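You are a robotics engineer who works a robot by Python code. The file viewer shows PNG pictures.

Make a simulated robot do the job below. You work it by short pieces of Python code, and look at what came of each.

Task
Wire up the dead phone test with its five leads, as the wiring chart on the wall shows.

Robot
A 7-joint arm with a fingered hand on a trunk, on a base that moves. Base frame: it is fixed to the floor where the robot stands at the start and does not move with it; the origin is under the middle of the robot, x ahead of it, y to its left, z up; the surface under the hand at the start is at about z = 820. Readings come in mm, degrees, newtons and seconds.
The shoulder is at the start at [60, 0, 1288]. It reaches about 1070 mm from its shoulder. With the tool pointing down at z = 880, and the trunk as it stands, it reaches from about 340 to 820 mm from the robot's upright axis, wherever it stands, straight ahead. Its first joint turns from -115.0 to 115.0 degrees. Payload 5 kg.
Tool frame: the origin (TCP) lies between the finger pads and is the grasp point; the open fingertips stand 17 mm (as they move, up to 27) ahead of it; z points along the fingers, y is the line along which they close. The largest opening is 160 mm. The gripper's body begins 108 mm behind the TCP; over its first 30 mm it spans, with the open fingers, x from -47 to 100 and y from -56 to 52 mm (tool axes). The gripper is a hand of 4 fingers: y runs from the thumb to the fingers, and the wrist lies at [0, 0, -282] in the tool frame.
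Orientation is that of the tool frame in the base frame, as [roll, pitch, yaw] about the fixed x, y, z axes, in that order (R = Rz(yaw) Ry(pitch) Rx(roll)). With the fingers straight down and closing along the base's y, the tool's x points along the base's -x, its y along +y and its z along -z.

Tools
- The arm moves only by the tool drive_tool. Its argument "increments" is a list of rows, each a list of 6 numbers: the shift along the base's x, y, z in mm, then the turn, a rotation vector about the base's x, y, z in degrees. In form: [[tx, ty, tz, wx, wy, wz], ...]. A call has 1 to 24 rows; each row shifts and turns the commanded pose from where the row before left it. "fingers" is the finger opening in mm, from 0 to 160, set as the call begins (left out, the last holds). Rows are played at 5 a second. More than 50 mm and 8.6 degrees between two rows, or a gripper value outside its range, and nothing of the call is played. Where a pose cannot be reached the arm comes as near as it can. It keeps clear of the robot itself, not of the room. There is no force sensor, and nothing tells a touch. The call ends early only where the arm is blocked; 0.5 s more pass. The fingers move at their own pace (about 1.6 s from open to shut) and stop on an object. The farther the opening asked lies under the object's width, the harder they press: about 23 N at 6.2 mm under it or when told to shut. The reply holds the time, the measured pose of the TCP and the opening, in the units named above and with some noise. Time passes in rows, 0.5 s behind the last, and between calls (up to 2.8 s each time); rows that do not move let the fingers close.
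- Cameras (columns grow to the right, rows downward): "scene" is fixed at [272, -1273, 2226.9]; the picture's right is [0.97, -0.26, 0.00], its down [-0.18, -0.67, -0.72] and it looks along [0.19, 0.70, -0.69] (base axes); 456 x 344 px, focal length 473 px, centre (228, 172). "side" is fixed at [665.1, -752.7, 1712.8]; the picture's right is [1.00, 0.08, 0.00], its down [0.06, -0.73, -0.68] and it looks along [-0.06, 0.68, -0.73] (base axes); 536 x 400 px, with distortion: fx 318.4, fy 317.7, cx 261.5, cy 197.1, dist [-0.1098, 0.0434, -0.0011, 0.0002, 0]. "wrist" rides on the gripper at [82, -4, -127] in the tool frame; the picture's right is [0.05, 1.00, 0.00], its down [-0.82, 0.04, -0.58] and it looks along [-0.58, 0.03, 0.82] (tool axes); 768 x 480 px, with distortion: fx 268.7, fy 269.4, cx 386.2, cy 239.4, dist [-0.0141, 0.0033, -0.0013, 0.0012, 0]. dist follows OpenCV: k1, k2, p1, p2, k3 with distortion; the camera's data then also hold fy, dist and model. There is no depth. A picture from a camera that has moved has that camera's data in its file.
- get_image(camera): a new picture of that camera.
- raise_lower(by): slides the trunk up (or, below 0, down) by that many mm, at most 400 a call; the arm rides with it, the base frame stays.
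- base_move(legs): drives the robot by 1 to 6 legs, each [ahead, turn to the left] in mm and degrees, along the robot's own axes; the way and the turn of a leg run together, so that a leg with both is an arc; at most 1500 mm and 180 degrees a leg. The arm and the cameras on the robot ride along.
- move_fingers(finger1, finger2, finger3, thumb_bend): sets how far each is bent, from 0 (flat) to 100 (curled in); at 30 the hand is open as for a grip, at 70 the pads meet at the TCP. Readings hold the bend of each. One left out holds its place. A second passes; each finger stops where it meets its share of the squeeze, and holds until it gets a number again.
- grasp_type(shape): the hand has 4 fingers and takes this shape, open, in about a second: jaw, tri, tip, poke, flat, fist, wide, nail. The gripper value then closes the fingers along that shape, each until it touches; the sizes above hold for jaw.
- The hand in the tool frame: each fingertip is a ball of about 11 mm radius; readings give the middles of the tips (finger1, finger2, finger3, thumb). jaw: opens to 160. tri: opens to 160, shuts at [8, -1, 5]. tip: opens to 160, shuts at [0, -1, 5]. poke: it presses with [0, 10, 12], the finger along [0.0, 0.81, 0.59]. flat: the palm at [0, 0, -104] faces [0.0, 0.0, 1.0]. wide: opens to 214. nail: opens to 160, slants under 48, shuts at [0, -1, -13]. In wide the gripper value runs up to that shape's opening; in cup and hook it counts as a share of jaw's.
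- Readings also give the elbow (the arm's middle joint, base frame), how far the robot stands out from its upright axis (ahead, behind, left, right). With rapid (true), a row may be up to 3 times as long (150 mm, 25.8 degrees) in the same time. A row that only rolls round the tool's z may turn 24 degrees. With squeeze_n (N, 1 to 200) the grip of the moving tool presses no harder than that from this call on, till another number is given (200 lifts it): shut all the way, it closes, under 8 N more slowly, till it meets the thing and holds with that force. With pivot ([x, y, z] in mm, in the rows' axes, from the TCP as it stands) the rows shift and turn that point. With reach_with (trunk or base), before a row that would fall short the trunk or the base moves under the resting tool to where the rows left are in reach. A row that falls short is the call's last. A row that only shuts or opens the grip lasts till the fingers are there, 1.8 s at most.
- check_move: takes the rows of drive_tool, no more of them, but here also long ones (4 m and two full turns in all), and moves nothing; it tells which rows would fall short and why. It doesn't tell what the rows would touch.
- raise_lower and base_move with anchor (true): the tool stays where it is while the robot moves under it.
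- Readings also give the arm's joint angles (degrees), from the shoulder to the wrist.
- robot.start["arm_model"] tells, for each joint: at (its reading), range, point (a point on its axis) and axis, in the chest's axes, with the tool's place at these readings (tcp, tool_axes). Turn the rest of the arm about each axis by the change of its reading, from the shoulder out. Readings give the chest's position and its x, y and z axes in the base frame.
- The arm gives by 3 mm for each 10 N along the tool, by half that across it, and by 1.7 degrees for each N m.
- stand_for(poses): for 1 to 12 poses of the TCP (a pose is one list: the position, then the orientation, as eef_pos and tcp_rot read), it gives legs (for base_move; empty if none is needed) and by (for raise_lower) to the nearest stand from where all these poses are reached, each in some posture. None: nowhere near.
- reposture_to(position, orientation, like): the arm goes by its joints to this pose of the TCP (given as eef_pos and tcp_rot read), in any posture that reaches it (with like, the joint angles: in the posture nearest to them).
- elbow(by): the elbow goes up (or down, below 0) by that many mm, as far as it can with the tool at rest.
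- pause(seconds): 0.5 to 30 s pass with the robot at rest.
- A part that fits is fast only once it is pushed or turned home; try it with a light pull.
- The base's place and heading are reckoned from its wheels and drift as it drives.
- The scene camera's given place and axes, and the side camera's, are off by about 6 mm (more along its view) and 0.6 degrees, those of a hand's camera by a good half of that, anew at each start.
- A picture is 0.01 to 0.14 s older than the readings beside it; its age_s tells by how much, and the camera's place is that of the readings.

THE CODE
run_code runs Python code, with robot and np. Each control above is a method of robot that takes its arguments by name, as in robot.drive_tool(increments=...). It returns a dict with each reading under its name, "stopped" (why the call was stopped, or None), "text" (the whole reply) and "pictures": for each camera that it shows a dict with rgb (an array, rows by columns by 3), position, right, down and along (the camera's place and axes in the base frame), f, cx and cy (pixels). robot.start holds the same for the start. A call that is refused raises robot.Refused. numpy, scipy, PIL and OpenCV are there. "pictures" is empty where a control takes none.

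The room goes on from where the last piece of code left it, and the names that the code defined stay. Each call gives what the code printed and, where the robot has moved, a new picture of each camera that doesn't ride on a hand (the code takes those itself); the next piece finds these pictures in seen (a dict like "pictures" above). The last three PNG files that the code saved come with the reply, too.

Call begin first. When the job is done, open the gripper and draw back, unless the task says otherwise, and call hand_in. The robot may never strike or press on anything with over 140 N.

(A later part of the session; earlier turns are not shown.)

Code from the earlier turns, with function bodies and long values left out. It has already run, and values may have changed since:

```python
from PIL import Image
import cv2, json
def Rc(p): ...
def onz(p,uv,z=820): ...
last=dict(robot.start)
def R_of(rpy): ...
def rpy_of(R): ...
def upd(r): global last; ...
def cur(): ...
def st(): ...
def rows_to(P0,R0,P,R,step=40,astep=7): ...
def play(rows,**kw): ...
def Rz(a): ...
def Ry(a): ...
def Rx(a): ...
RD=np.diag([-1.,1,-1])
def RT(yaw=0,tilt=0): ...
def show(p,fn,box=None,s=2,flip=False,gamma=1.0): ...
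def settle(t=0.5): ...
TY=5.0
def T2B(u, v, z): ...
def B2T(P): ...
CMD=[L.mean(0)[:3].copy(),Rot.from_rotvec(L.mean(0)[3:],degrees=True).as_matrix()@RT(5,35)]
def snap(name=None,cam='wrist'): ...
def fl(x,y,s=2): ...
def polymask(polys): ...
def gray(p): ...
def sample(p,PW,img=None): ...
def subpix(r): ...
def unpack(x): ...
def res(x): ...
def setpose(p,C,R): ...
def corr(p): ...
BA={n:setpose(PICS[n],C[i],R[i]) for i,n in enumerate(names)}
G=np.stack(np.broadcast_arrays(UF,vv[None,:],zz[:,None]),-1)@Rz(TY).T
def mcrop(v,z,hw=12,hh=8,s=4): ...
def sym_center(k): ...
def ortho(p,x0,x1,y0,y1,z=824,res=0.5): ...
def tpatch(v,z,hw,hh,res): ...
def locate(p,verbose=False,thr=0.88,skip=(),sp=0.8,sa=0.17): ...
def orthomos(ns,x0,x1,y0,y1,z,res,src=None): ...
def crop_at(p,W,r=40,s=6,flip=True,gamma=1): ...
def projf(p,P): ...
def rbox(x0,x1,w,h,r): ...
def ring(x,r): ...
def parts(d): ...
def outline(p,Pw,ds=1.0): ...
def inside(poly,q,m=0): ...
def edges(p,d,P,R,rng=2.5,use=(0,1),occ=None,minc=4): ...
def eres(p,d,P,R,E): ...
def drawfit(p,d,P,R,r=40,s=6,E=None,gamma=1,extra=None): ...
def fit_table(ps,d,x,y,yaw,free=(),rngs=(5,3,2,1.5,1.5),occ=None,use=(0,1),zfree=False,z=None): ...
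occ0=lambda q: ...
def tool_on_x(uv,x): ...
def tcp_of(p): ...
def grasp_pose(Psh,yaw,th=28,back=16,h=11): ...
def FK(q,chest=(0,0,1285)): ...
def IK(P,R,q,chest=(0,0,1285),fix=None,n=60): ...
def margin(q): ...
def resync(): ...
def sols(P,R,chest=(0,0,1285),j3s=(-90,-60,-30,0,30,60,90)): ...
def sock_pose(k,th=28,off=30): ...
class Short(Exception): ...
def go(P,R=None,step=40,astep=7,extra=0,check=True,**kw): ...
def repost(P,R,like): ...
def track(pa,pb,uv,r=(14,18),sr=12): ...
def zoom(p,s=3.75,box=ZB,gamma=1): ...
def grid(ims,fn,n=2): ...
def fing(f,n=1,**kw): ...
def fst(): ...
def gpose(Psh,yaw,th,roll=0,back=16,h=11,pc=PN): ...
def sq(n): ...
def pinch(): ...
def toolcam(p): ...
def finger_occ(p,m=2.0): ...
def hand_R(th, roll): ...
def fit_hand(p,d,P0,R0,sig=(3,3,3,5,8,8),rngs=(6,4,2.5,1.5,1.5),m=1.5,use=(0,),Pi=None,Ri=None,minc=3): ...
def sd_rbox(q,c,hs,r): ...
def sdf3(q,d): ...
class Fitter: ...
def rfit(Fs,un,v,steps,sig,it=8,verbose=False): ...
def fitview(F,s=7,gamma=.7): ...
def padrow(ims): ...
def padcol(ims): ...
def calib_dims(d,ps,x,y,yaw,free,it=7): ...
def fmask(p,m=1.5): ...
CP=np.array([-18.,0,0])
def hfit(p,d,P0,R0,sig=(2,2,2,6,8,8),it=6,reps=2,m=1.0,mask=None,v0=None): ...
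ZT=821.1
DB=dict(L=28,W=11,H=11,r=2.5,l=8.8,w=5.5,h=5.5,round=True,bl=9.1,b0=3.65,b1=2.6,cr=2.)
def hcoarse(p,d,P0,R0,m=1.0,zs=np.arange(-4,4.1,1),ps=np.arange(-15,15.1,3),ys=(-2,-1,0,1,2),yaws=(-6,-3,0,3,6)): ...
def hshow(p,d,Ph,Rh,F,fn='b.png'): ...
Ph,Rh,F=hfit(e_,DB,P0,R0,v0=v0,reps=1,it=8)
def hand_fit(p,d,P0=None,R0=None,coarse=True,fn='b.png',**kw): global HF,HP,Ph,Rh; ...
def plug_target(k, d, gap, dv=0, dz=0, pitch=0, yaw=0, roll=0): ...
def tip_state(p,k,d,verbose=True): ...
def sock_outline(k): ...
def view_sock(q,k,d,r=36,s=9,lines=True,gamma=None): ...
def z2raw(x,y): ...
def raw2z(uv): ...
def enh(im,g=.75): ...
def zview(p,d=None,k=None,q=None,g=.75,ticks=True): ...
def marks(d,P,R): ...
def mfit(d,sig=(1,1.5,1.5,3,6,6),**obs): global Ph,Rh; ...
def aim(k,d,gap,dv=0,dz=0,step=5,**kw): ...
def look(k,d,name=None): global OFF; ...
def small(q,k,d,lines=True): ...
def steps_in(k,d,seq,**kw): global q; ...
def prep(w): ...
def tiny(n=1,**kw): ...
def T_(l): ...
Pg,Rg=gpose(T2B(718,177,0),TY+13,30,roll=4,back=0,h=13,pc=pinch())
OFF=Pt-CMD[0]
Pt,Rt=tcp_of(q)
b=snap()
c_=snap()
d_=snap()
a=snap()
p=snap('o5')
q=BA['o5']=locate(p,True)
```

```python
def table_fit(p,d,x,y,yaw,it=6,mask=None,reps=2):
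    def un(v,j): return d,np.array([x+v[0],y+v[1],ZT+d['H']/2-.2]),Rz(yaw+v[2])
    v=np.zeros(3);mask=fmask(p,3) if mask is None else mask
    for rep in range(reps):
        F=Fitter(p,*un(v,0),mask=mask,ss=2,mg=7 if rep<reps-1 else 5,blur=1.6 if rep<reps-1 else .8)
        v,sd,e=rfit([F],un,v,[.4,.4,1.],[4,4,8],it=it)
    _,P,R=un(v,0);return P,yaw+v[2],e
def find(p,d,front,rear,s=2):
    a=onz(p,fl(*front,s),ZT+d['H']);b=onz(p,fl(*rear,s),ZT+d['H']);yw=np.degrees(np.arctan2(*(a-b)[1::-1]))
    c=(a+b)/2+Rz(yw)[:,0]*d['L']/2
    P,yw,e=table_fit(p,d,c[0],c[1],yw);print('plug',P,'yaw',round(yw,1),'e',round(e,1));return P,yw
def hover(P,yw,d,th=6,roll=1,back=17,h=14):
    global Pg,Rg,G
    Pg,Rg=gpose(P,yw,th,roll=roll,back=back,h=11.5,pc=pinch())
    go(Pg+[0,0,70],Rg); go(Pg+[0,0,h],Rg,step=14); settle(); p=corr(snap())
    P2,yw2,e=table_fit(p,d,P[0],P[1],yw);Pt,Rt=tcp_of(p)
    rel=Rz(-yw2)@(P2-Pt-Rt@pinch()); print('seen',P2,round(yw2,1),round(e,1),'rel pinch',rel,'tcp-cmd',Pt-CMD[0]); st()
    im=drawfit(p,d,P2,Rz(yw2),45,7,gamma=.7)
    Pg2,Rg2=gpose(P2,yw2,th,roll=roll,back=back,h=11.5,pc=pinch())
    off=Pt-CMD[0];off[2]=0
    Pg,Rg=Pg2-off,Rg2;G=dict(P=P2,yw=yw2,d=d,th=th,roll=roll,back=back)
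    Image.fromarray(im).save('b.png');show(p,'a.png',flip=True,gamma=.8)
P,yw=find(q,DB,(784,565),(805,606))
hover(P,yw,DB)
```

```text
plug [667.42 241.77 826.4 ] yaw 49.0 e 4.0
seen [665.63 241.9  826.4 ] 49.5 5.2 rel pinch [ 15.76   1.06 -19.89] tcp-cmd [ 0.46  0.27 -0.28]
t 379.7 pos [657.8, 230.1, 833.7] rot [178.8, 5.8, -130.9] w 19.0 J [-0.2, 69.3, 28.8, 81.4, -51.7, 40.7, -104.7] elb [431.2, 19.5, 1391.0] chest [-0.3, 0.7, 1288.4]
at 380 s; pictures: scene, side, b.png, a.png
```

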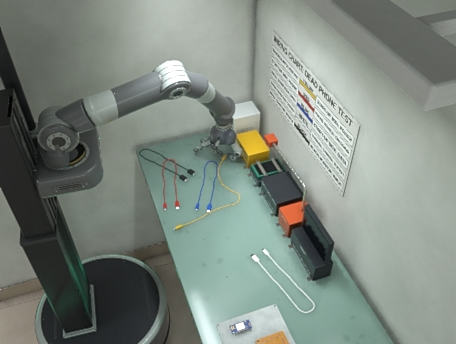

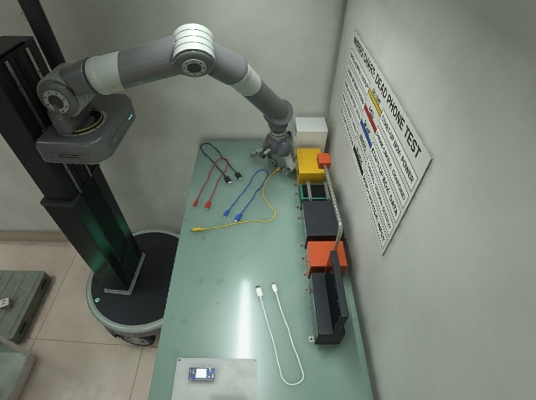

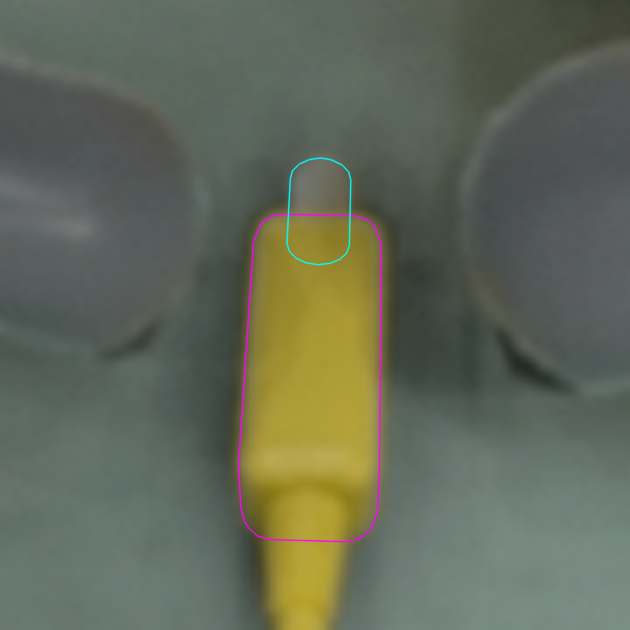

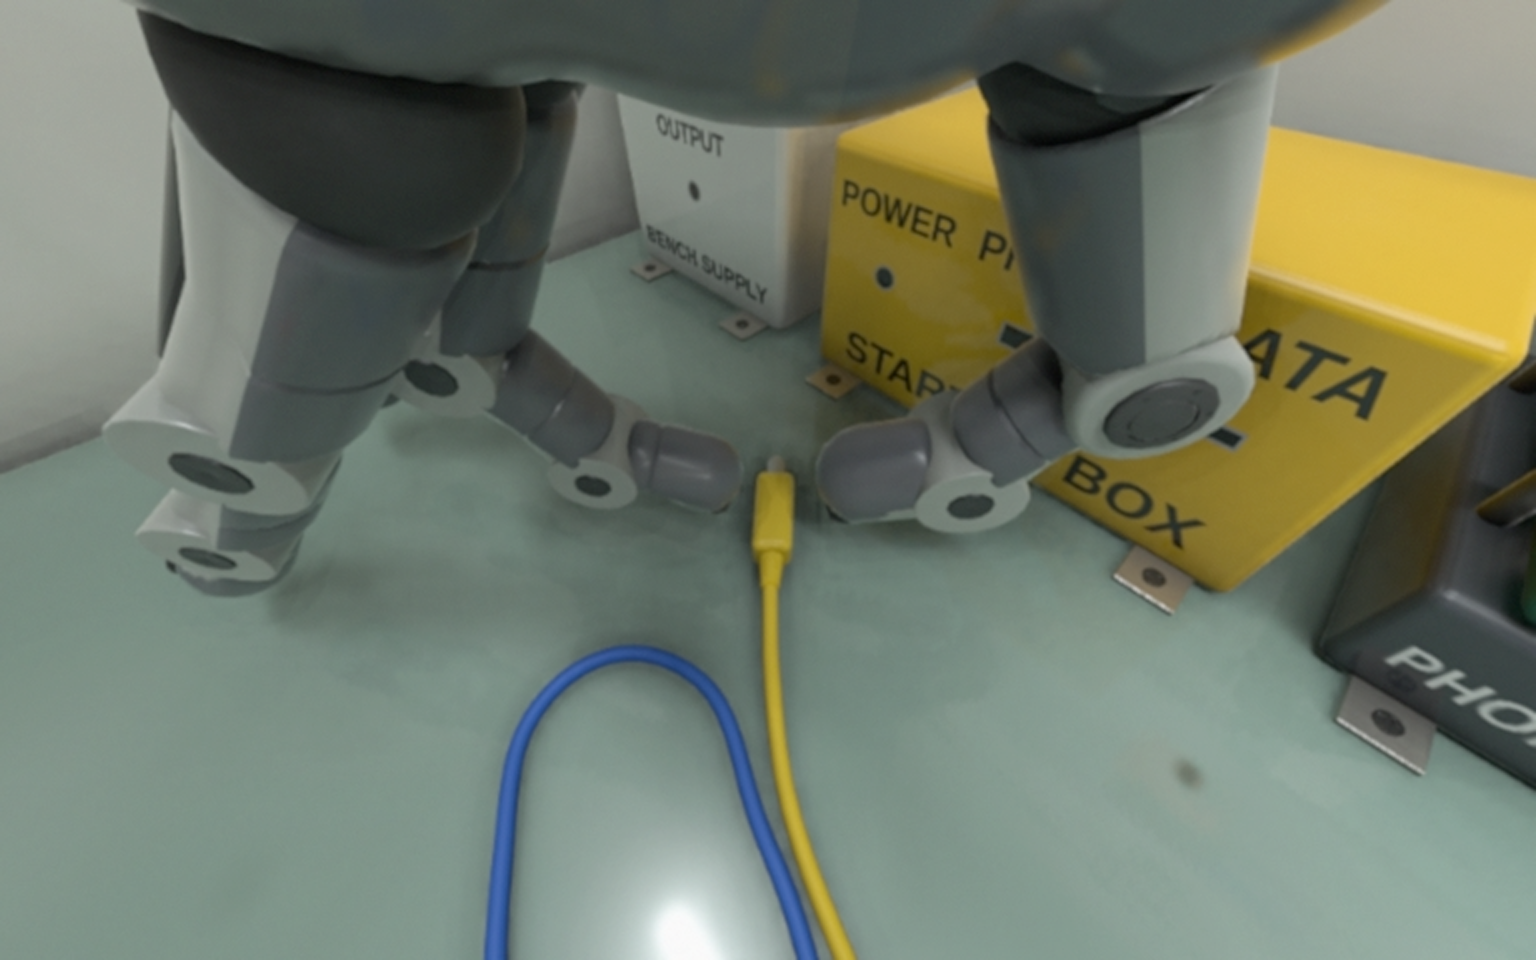

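```python
def take(f,N=5,press=-1.5,lift=25):
    go(Pg+[0,0,4],Rg,step=5); go(Pg+[0,0,press],Rg,step=2); settle(); a=snap(); fst()
    fing(f,squeeze_n=N); settle(); fst(); b=snap()
    go(Pg+[0,0,8],Rg,step=2.5); settle(); fst(); c_=snap()
    go(Pg+[0,0,lift],Rg,step=6); settle(); fst(); d_=snap()
    grid([zoom(q,gamma=.8) for q in (a,b,c_,d_)],'a.png'); return d_
p=take(3)
R0=hand_R(G['th'],G['roll']); hand_fit(p,DB,pinch()+R0@[17,0,-7.5],R0,ps=np.arange(-9,9.1,3))
```

```text
z [655.5, 230.8, 819.0] w 18.6 [1.0, 71.0, 2.0, 56.0] [[29.6, 124.6, -15.0], [0.5, 20.3, -12.4], [-30.0, 123.0, -12.7], [-0.1, -21.9, -13.9]]
  z [653.5, 232.1, 820.8] w 7.7 [9.0, 73.0, 16.0, 58.0] [[29.8, 116.1, -7.2], [0.1, 12.7, -12.6], [-31.1, 107.5, -2.0], [0.3, -16.4, -14.0]]
  z [655.1, 230.0, 827.7] w 7.7 [15.0, 73.0, 21.0, 58.0] [[29.6, 108.6, -3.1], [0.1, 12.7, -12.6], [-30.2, 101.3, 1.8], [0.3, -16.4, -14.0]]
  z [654.8, 231.1, 844.3] w 6.7 [22.0, 73.0, 22.0, 59.0] [[29.5, 100.5, 1.8], [0.1, 12.7, -12.6], [-29.8, 100.0, 1.3], [0.3, -16.4, -14.0]]
coarse [ 0.  -0.5  4.   0.   3.   1.5] 0.6899485560833432
hfit [ 1.43 -0.46  2.41  1.42  2.39  0.6 ] sd [0.25 0.04 0.27 0.91 0.42 0.13] e 4.2
shoulder rel pinch [18.63 -0.6  -5.06] hand tilt,roll,yaw rel plug [ 8.4  -0.41 -0.59]
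at 387 s; pictures: scene, side, a.png, b.png
```

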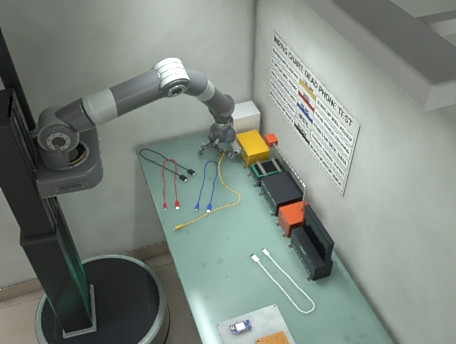

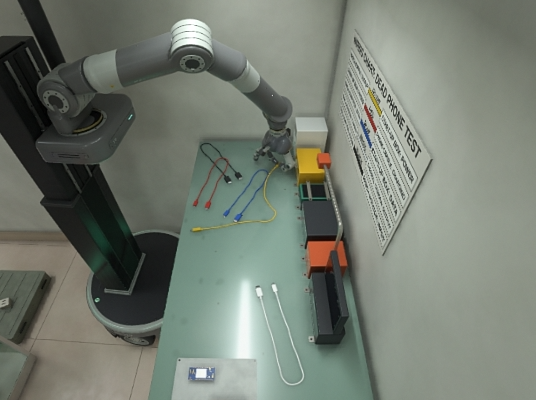

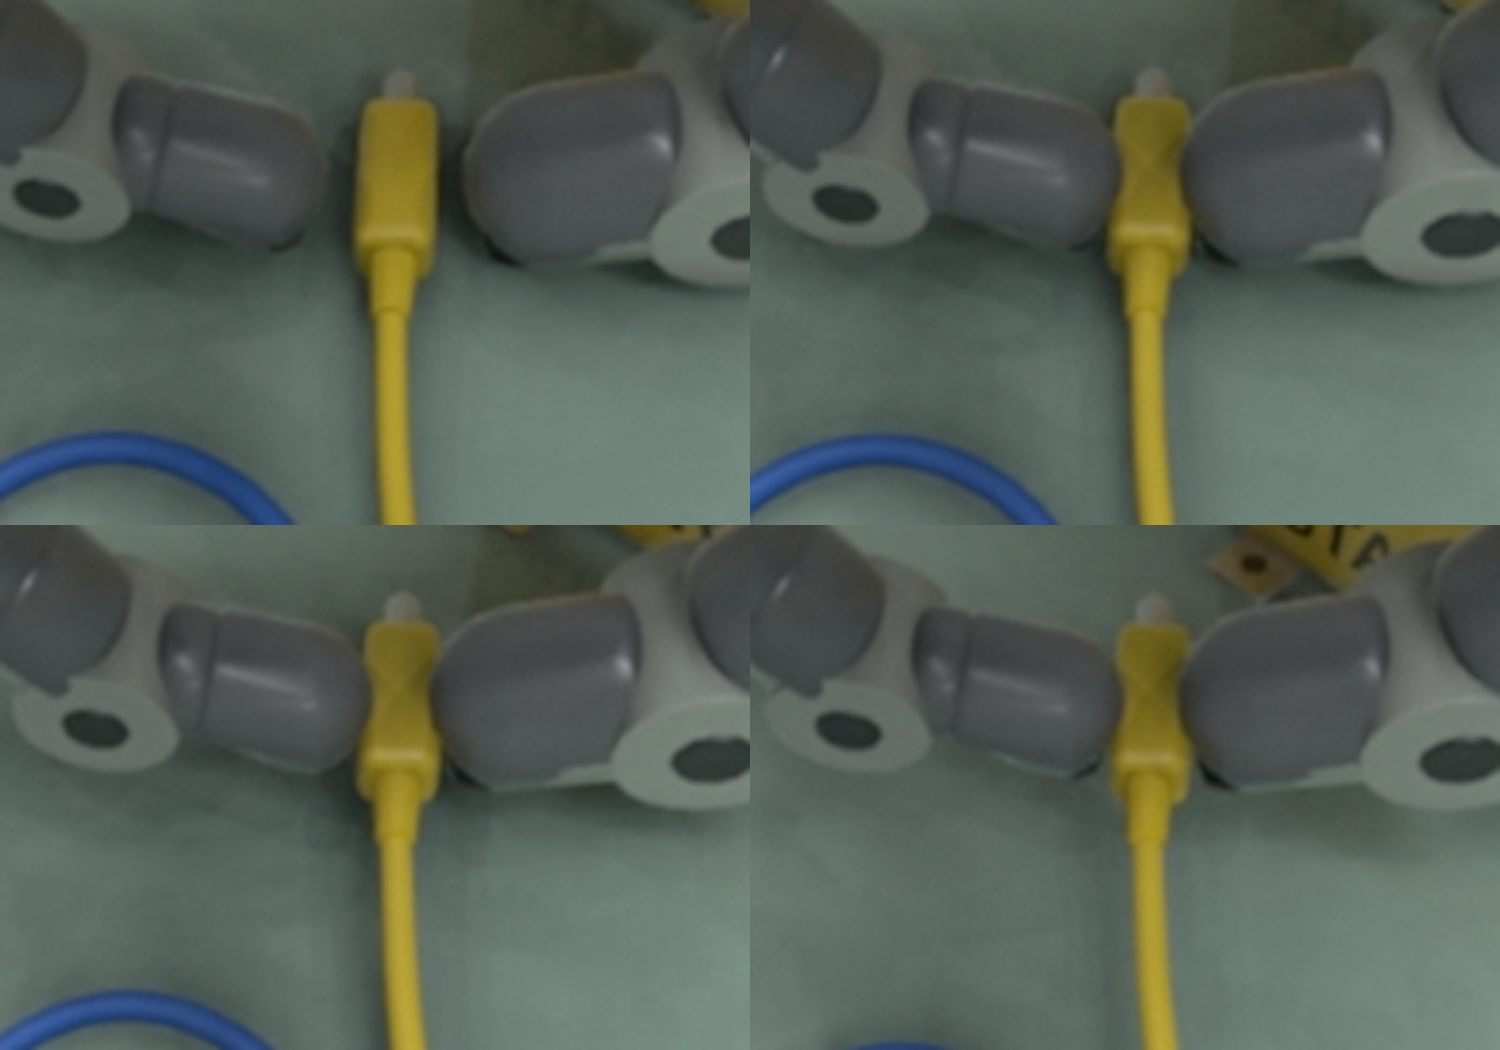

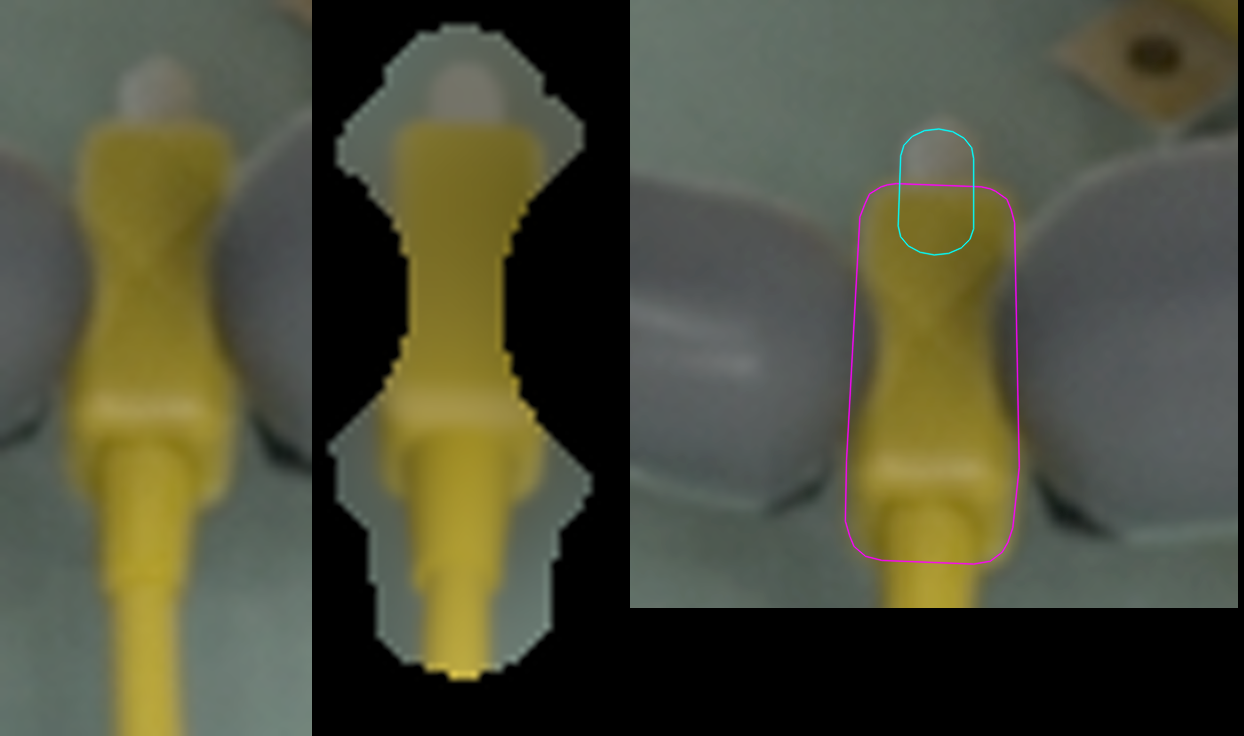

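```python
DB['l']=9.6
RHO=20;RU=765;RV=73.2;RZ=901.1
def ridge_pose(d,th,drop,rho=RHO,u=RU):
    Rr=Rz(TY)@Rx(rho);R=Rr@Ry(-th)@RD
    B=T2B(u,RV,RZ)+Rr[:,2]*(d['H']/2+drop)
    pc=pinch();pc[1]=(Ph+Rh@CP)[1]
    return B-R@pc,R
go(CMD[0]+[0,0,50],step=12)
P,R=ridge_pose(DB,22,6)
go(T2B(690,100,930),Rz(TY+10)@Rx(10)@Ry(-18)@RD,step=12,astep=3); st()
go(P+[0,0,22],R,step=12,astep=3); settle(); st(); fst()
p=snap(); q=locate(p,True); OFF=tcp_of(q)[0]-CMD[0]; print(OFF); show(p,'a.png',flip=True,gamma=.8)
```

```text
t 391.3 pos [680.1, 162.3, 931.9] rot [169.6, 17.5, -168.2] w 6.4 J [11.7, 53.4, 27.8, 99.7, -37.6, 19.3, -75.3] elb [385.8, -46.6, 1490.8] chest [-0.4, 1.2, 1288.4]
t 393.8 pos [760.8, 141.3, 924.5] rot [158.6, 20.4, 177.2] w 6.4 J [20.0, 63.5, 35.0, 87.8, -33.4, 18.8, -77.4] elb [407.1, -100.7, 1431.9] chest [-0.3, 0.6, 1288.4]
  z [760.8, 141.3, 924.5] w 6.4 [22.0, 73.0, 22.0, 59.0] [[29.5, 100.5, 1.8], [0.1, 12.7, -12.6], [-29.8, 100.0, 1.3], [0.3, -16.4, -14.0]]
locate n 29 d [-0.34 -0.79  0.88  0.11  0.08  0.15] rms 0.12923543139629767
[-0.09 -0.33  1.83]
at 394 s; pictures: scene, side, a.png
```

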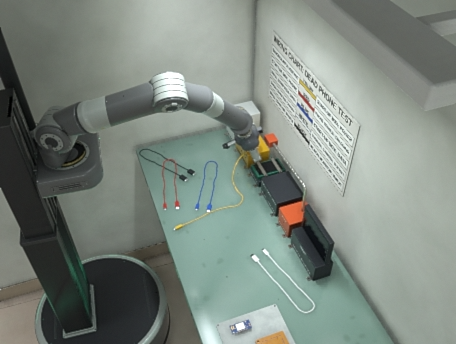

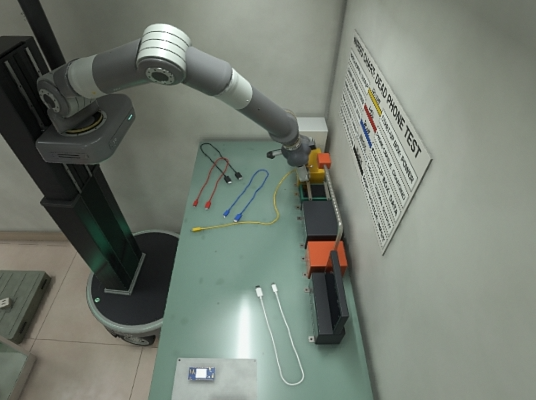

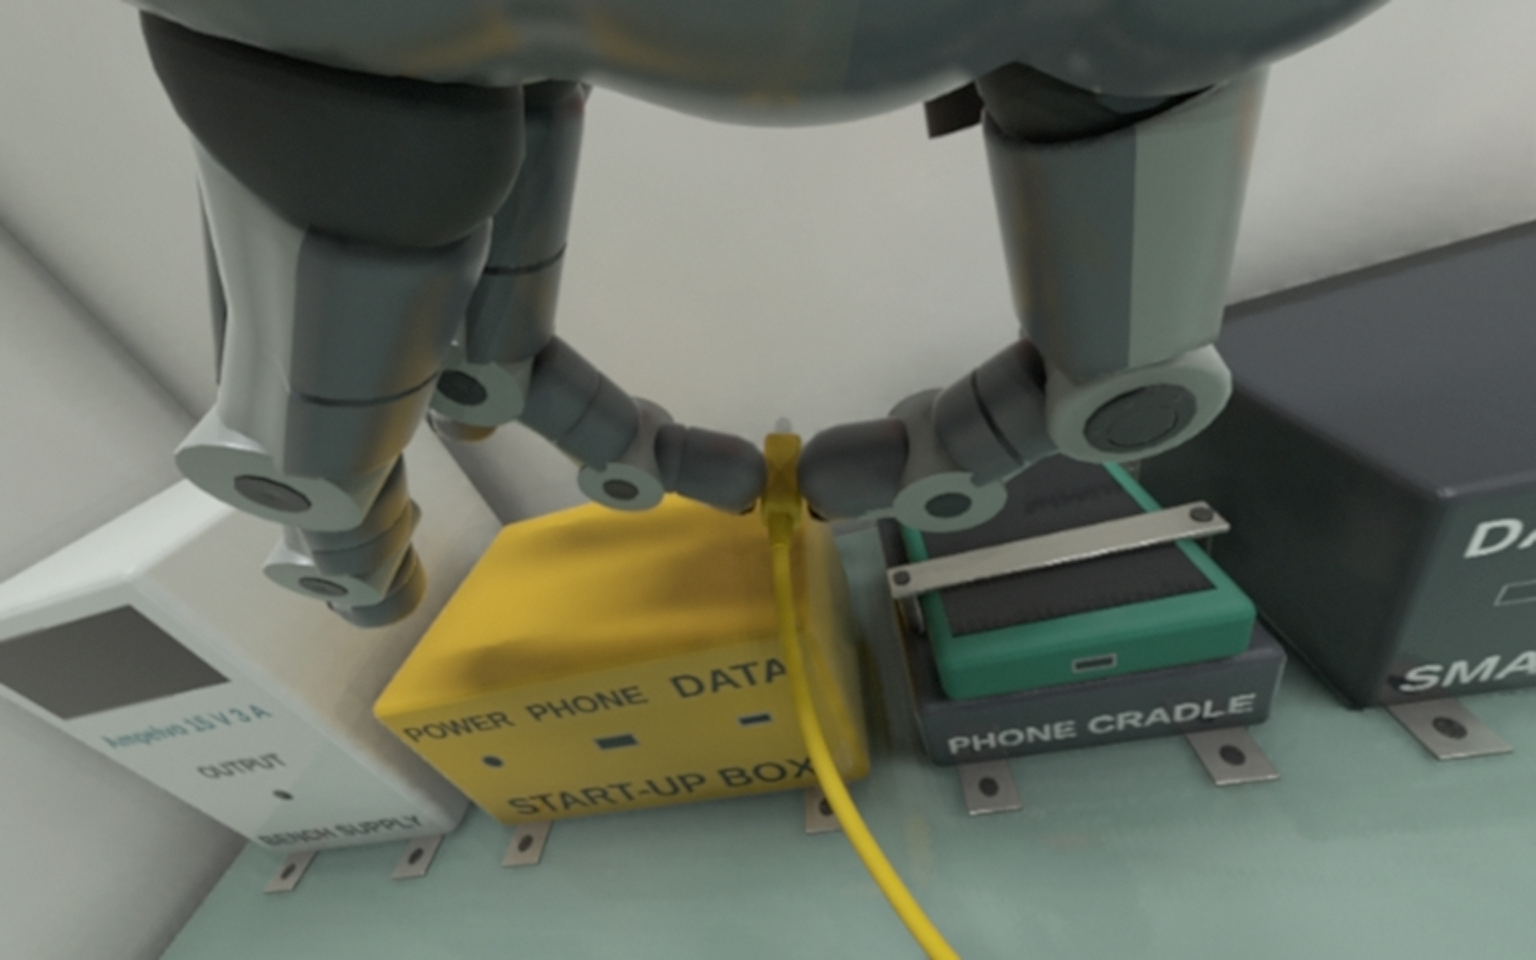

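```python
def ridge_step(d,th,drop,**kw):
    P,R=ridge_pose(d,th,drop,**kw); go(P-OFF,R,step=2.5,astep=2); settle(); p=snap(); q=locate(p); Pt,Rt=tcp_of(q)
    Rr=Rz(TY)@Rx(kw.get('rho',RHO)); pc=pinch();pc[1]=(Ph+Rh@CP)[1]
    rel=Rr.T@(Pt+Rt@pc-T2B(kw.get('u',RU),RV,RZ))-[0,0,d['H']/2]
    print('th',th,'drop',drop,'actual',rel,'n',q['nloc'],last['width'],last['fingertips'][1],last['fingertips'][3]); return p
def z2(p,g=.8): return cv2.resize(zview(p,ticks=False,g=g),None,fx=.47,fy=.47,interpolation=cv2.INTER_AREA)
ZC=np.array([380.,236.])
ims=[z2(p)]
for dr in (11,8,5,3,1,-1,-2.5): p=ridge_step(DB,22,dr); ims.append(z2(p))
grid(ims,'a.png',4)
```

```text
th 22 drop 11 actual [0.09 0.39 9.43] n 29 6.4 [0.1, 12.7, -12.6] [0.3, -16.4, -14.0]
th 22 drop 8 actual [ 0.3  -0.36  7.78] n 29 6.2 [0.1, 12.7, -12.6] [0.3, -16.4, -14.0]
th 22 drop 5 actual [ 0.61 -0.9   5.52] n 29 6.6 [0.1, 12.7, -12.6] [0.3, -16.4, -14.0]
th 22 drop 3 actual [0.05 0.35 4.72] n 29 6.0 [-0.5, 11.2, -12.9] [0.1, -16.2, -15.3]
go err [-0.16 -1.64  4.6 ] [ 0.07  0.11 -0.01]
th 22 drop 1 actual [0.26 0.35 3.9 ] n 28 6.9 [-0.4, 12.3, -12.6] [0.1, -16.2, -15.3]
go err [-0.09 -1.17  5.13] [0.06 0.01 0.09]
th 22 drop -1 actual [0.34 0.7  3.93] n 29 7.5 [-0.5, 10.7, -14.1] [0.1, -16.2, -15.3]
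go err [ 0.94 -2.45  6.21] [ 0.06 -0.09  0.09]
th 22 drop -2.5 actual [0.66 0.77 3.17] n 28 7.9 [-0.5, 10.7, -14.1] [-0.1, -17.3, -14.9]
at 403 s; pictures: scene, side, a.png
```

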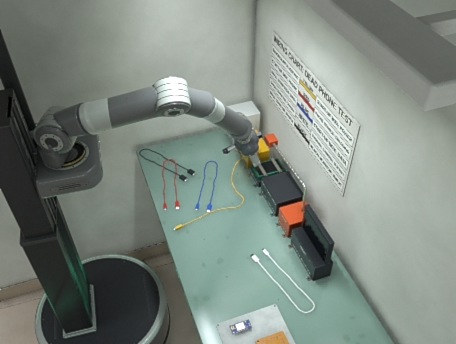

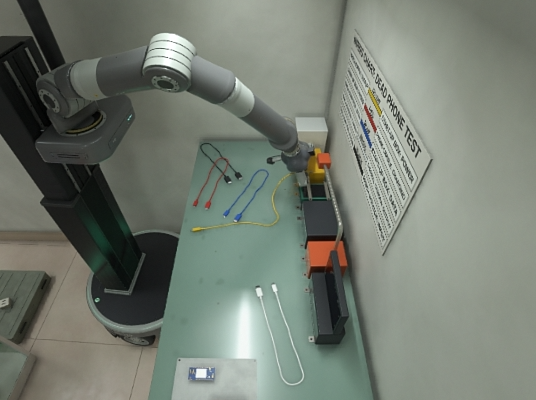

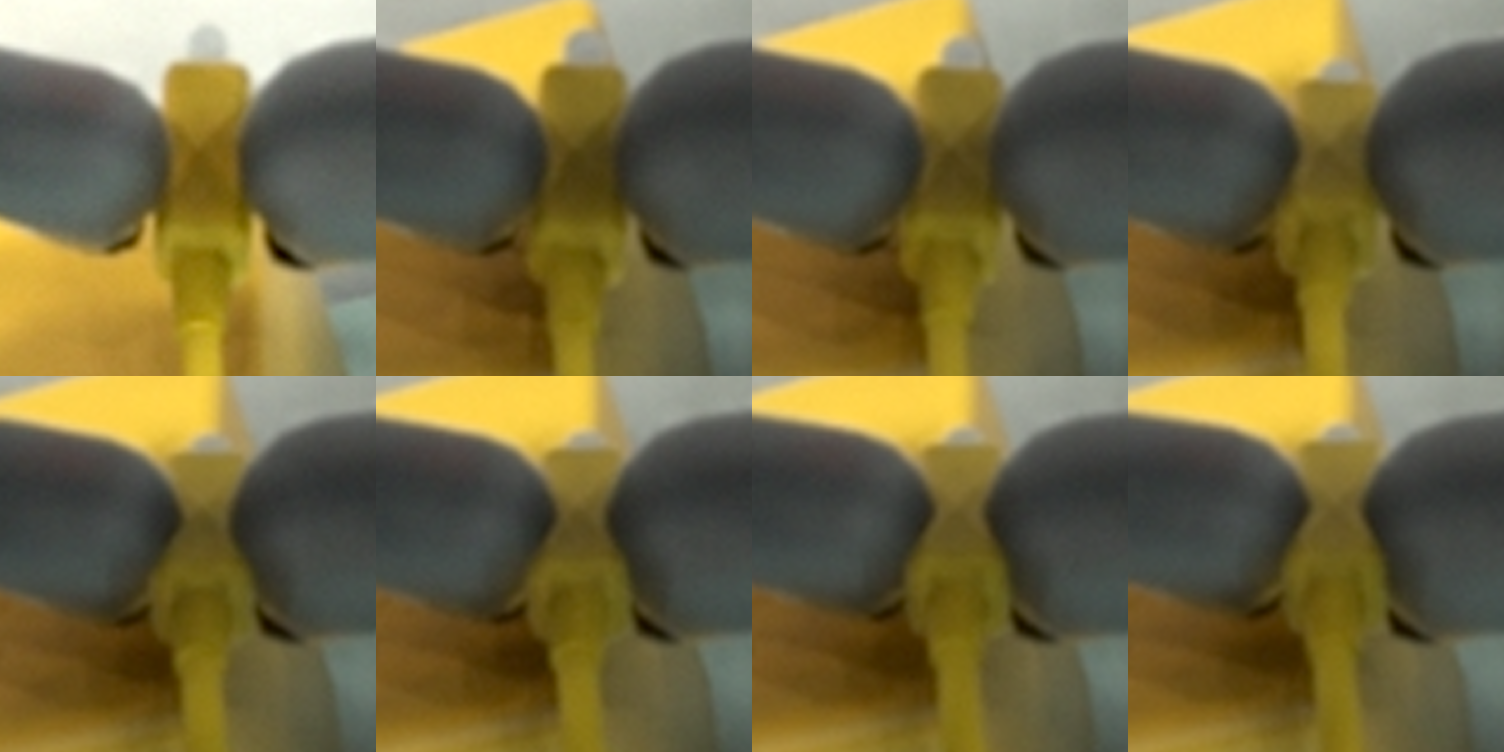

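```python
ims=[]
p=ridge_step(DB,22,3.5); ims.append(z2(p))
fing(3,squeeze_n=1); p=ridge_step(DB,22,3); ims.append(z2(p))
for dr in (1.5,0): p=ridge_step(DB,22,dr); ims.append(z2(p))
p=ridge_step(DB,28,1); ims.append(z2(p))
fing(0,squeeze_n=18); settle(1); p=ridge_step(DB,28,1.5); ims.append(z2(p)); fst()
p=ridge_step(DB,28,5); ims.append(z2(p))
p=ridge_step(DB,28,8); ims.append(z2(p))
grid(ims,'a.png',4)
```

```text
th 22 drop 3.5 actual [0.28 0.52 3.47] n 28 5.9 [0.0, 11.3, -12.9] [0.0, -15.5, -14.3]
th 22 drop 3 actual [0.69 0.3  3.21] n 28 6.8 [0.0, 12.3, -12.5] [-0.6, -17.4, -14.1]
th 22 drop 1.5 actual [0.59 0.25 3.17] n 28 6.8 [0.0, 12.3, -12.5] [-0.6, -17.4, -14.1]
go err [ 0.04 -0.51  4.38] [-0.03  0.01  0.06]
th 22 drop 0 actual [0.   0.28 3.8 ] n 28 7.5 [0.0, 12.0, -14.7] [0.0, -15.7, -14.4]
th 28 drop 1 actual [-0.79  0.43  3.2 ] n 26 7.7 [0.0, 12.0, -14.7] [0.4, -16.2, -14.1]
th 28 drop 1.5 actual [-0.68  0.82  2.27] n 26 5.6 [0.8, 11.2, -12.7] [0.5, -16.5, -13.3]
  z [761.1, 143.8, 898.1] w 5.6 [27.0, 74.0, 26.0, 86.0] [[29.8, 93.5, 4.5], [0.8, 11.2, -12.7], [-29.8, 94.8, 4.8], [0.5, -16.5, -13.3]]
th 28 drop 5 actual [-0.39 -0.05  5.65] n 26 3.2 [0.0, 11.5, -11.1] [-0.2, -14.8, -16.3]
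th 28 drop 8 actual [-0.07 -0.15  5.63] n 26 2.4 [0.0, 11.5, -11.1] [0.2, -15.2, -15.1]
at 415 s; pictures: scene, side, a.png
```

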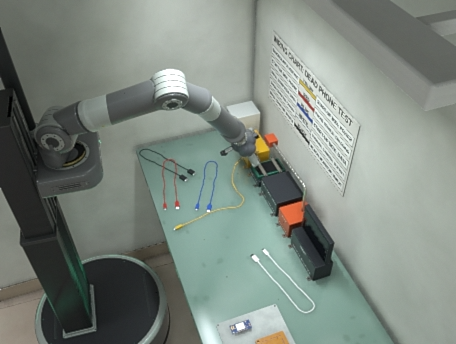

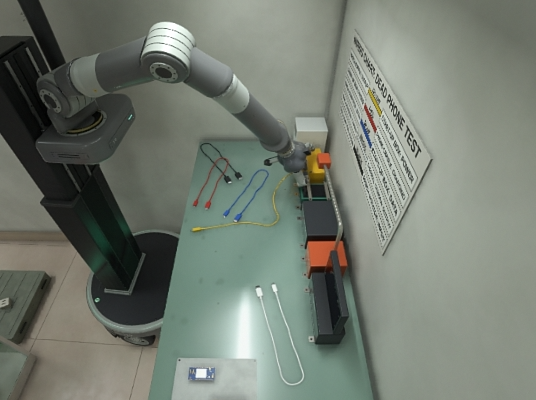

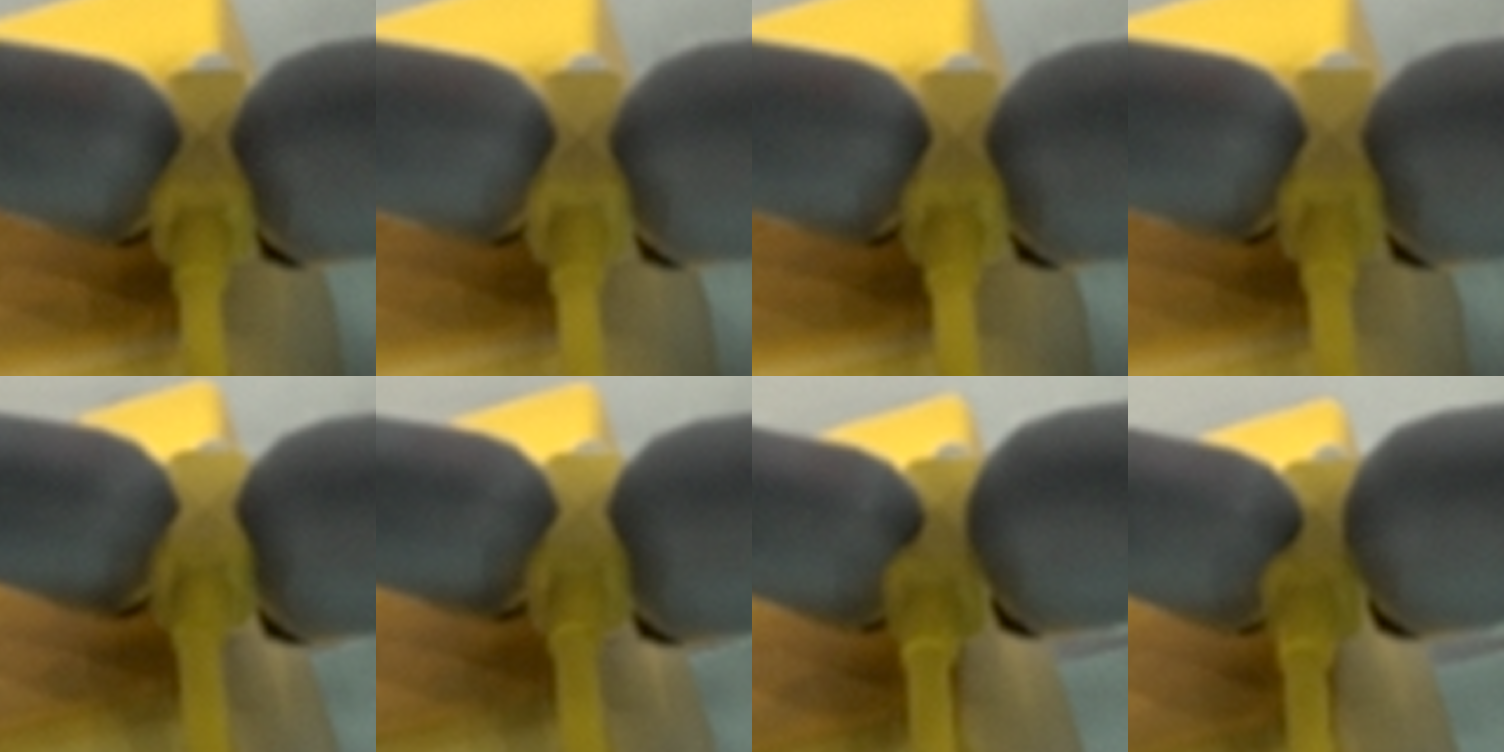

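```python
a=snap()
p=ridge_step(DB,28,3.5); fing(3,squeeze_n=2); settle(); p=ridge_step(DB,28,1.5); b=p
fing(3,squeeze_n=9); settle(1); p=ridge_step(DB,28,6); p=ridge_step(DB,28,12); fst()
grid([cv2.resize(zview(x),None,fx=.65,fy=.65,interpolation=cv2.INTER_AREA) for x in (a,b,p)],'a.png',3)
```

```text
th 28 drop 3.5 actual [0.32 0.13 5.22] n 26 2.4 [0.0, 11.5, -11.1] [0.2, -15.2, -15.1]
th 28 drop 1.5 actual [1.12 0.54 4.08] n 26 4.6 [0.0, 12.6, -12.3] [-0.3, -15.9, -13.8]
th 28 drop 6 actual [-0.27  0.24  4.59] n 26 3.5 [0.4, 11.3, -11.9] [-0.1, -15.3, -14.0]
th 28 drop 12 actual [ 0.41 -0.35 11.24] n 27 3.6 [0.4, 11.3, -11.9] [-0.1, -15.3, -14.0]
  z [762.5, 139.5, 906.3] w 3.6 [27.0, 74.0, 27.0, 86.0] [[30.1, 95.3, 5.4], [0.4, 11.3, -11.9], [-29.9, 93.8, 4.0], [-0.1, -15.3, -14.0]]
at 423 s; pictures: scene, side, a.png
```

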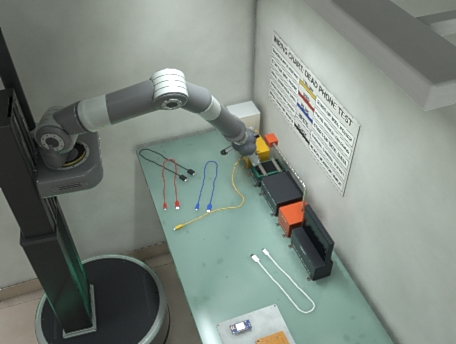

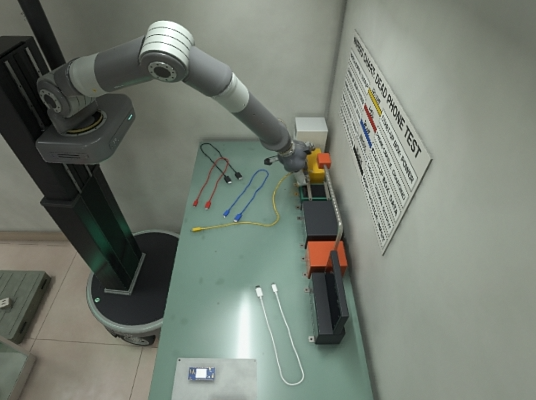

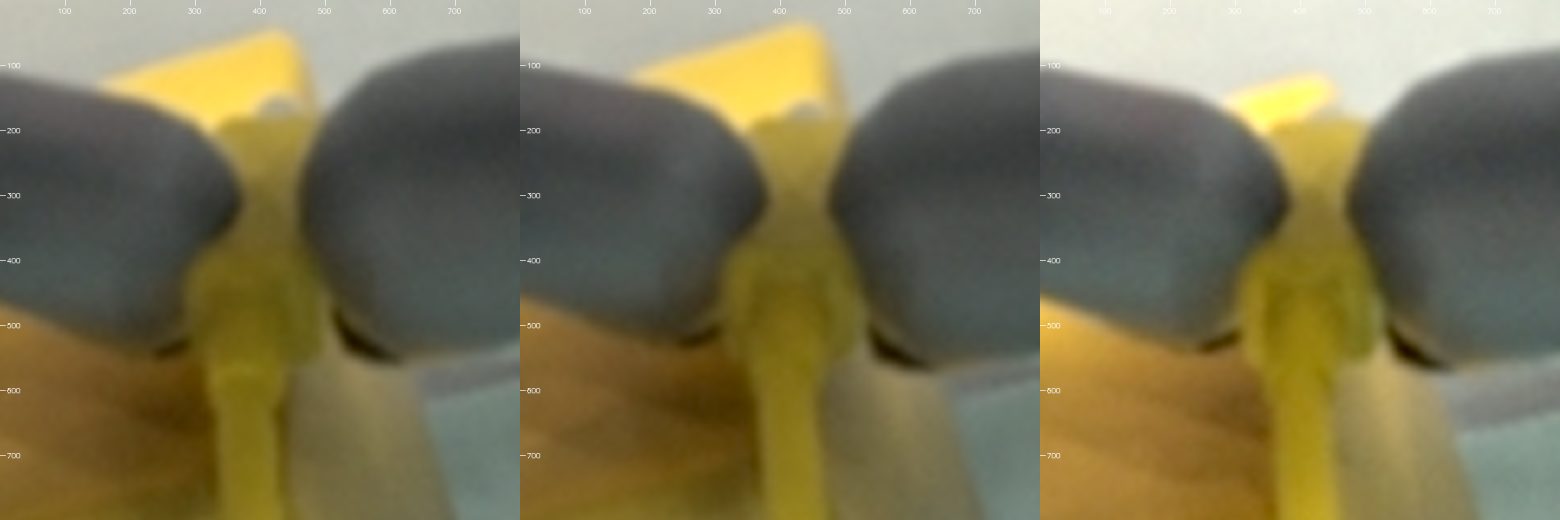

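```python
def set13(f1,f3,n=12):
    for i in range(n):
        upd(robot.move_fingers(finger1=f1,finger3=f3)); b=last['bend']
        if abs(b[0]-f1)<=2 and abs(b[2]-f3)<=2: break
    print('set13',i+1,end='');fst()
ims=[z2(snap())]
set13(0,27); ims.append(z2(snap()))
p=ridge_step(DB,28,4); p=ridge_step(DB,38,3.5); p=ridge_step(DB,47,3.5); ims.append(z2(p))
set13(0,55); ims.append(z2(snap())); show(snap(),'b.png',flip=True,gamma=.8)
grid(ims,'a.png',4)
```

```text
set13 12  z [762.6, 139.5, 906.2] w 122.0 [7.0, 74.0, 27.0, 86.0] [[31.0, 117.5, -8.7], [0.4, 11.3, -11.9], [-30.0, 94.0, 4.7], [-0.1, -15.3, -14.0]]
th 28 drop 4 actual [0.73 0.3  4.44] n 26 116.2 [0.4, 11.3, -11.9] [-0.1, -15.3, -14.0]
th 38 drop 3.5 actual [0.11 0.28 4.29] n 24 115.3 [0.1, 11.8, -11.9] [-0.5, -15.2, -14.6]
th 47 drop 3.5 actual [0.03 0.62 3.5 ] n 17 120.9 [0.1, 11.8, -11.9] [0.3, -14.1, -15.1]
set13 12  z [764.9, 140.7, 900.1] w 119.4 [8.0, 73.0, 55.0, 98.0] [[29.5, 116.3, -6.7], [0.1, 12.9, -12.2], [-29.8, 40.5, 5.1], [0.1, -14.8, -15.0]]
at 456 s; pictures: scene, side, b.png, a.png
```

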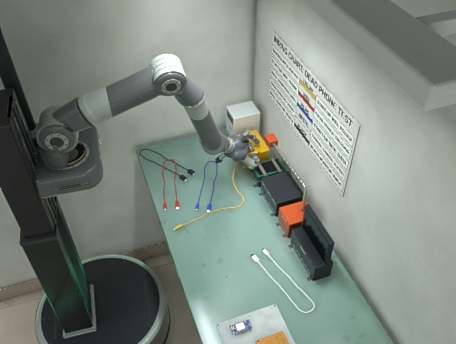

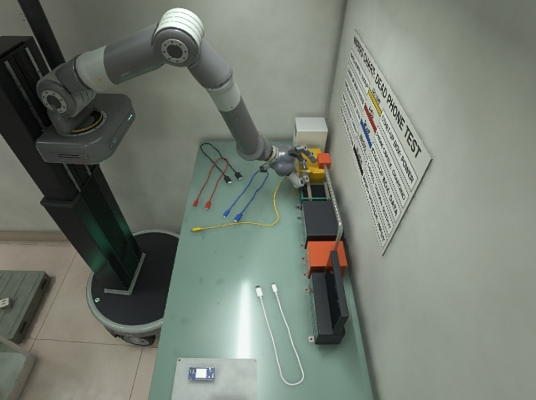

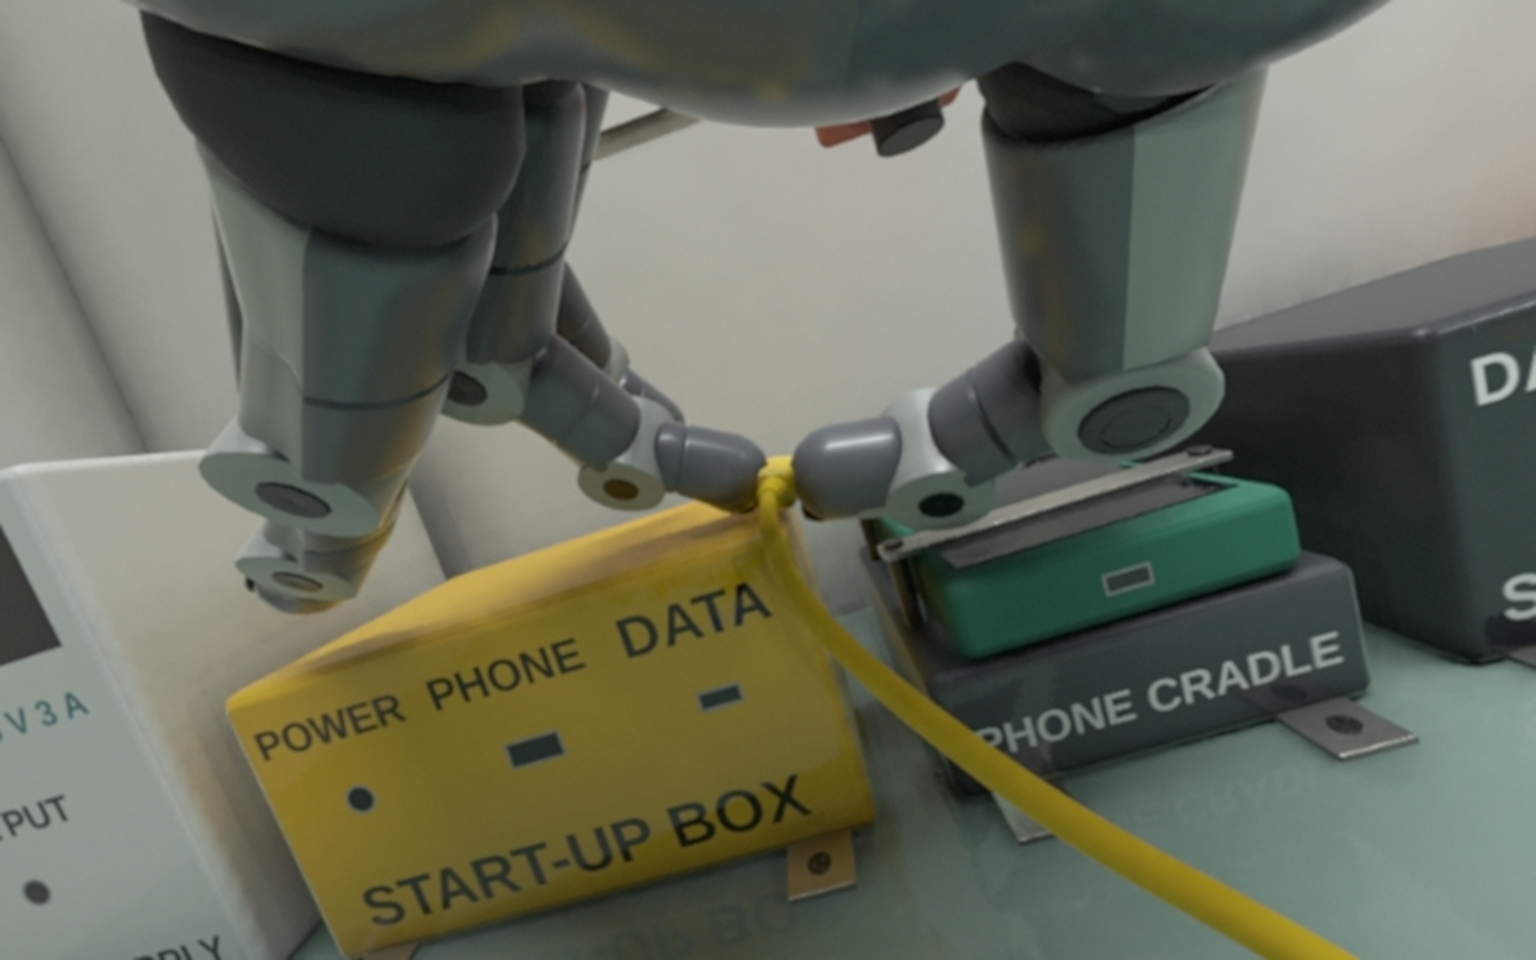

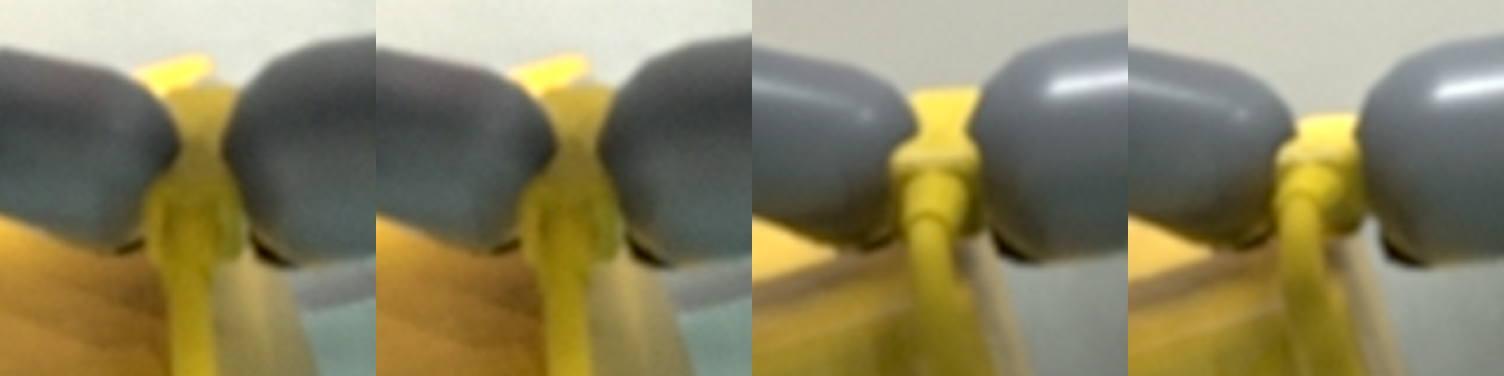

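```python
def curl3(n=8):
    for i in range(n):
        upd(robot.move_fingers(finger3=100))
        if last['bend'][2]>=97: break
    print('curl3',i+1,end='');fst()
ims=[]
curl3(); ims.append(z2(snap()))
p=ridge_step(DB,38,3.5); ims.append(z2(p)); p=ridge_step(DB,28,3.5); settle(1.5); ims.append(z2(snap()))
p=ridge_step(DB,28,25); ims.append(z2(p))
grid(ims,'a.png',4); show(p,'b.png',flip=True,gamma=.8)
```

```text
curl3 8  z [764.7, 140.4, 900.4] w 110.6 [16.0, 73.0, 96.0, 57.0] [[30.2, 106.1, 0.1], [0.1, 13.3, -11.3], [-29.6, -26.2, -41.9], [0.1, -14.8, -15.0]]
th 38 drop 3.5 actual [0.18 0.45 4.05] n 23 111.2 [-0.1, 13.0, -11.8] [-0.5, -15.1, -14.1]
th 28 drop 3.5 actual [0.34 0.68 3.67] n 26 111.7 [-0.1, 13.0, -11.8] [0.0, -15.6, -14.1]
th 28 drop 25 actual [ 0.18  0.88 23.74] n 30 111.4 [-0.4, 13.2, -10.2] [0.4, -14.9, -14.2]
at 472 s; pictures: scene, side, a.png, b.png
```

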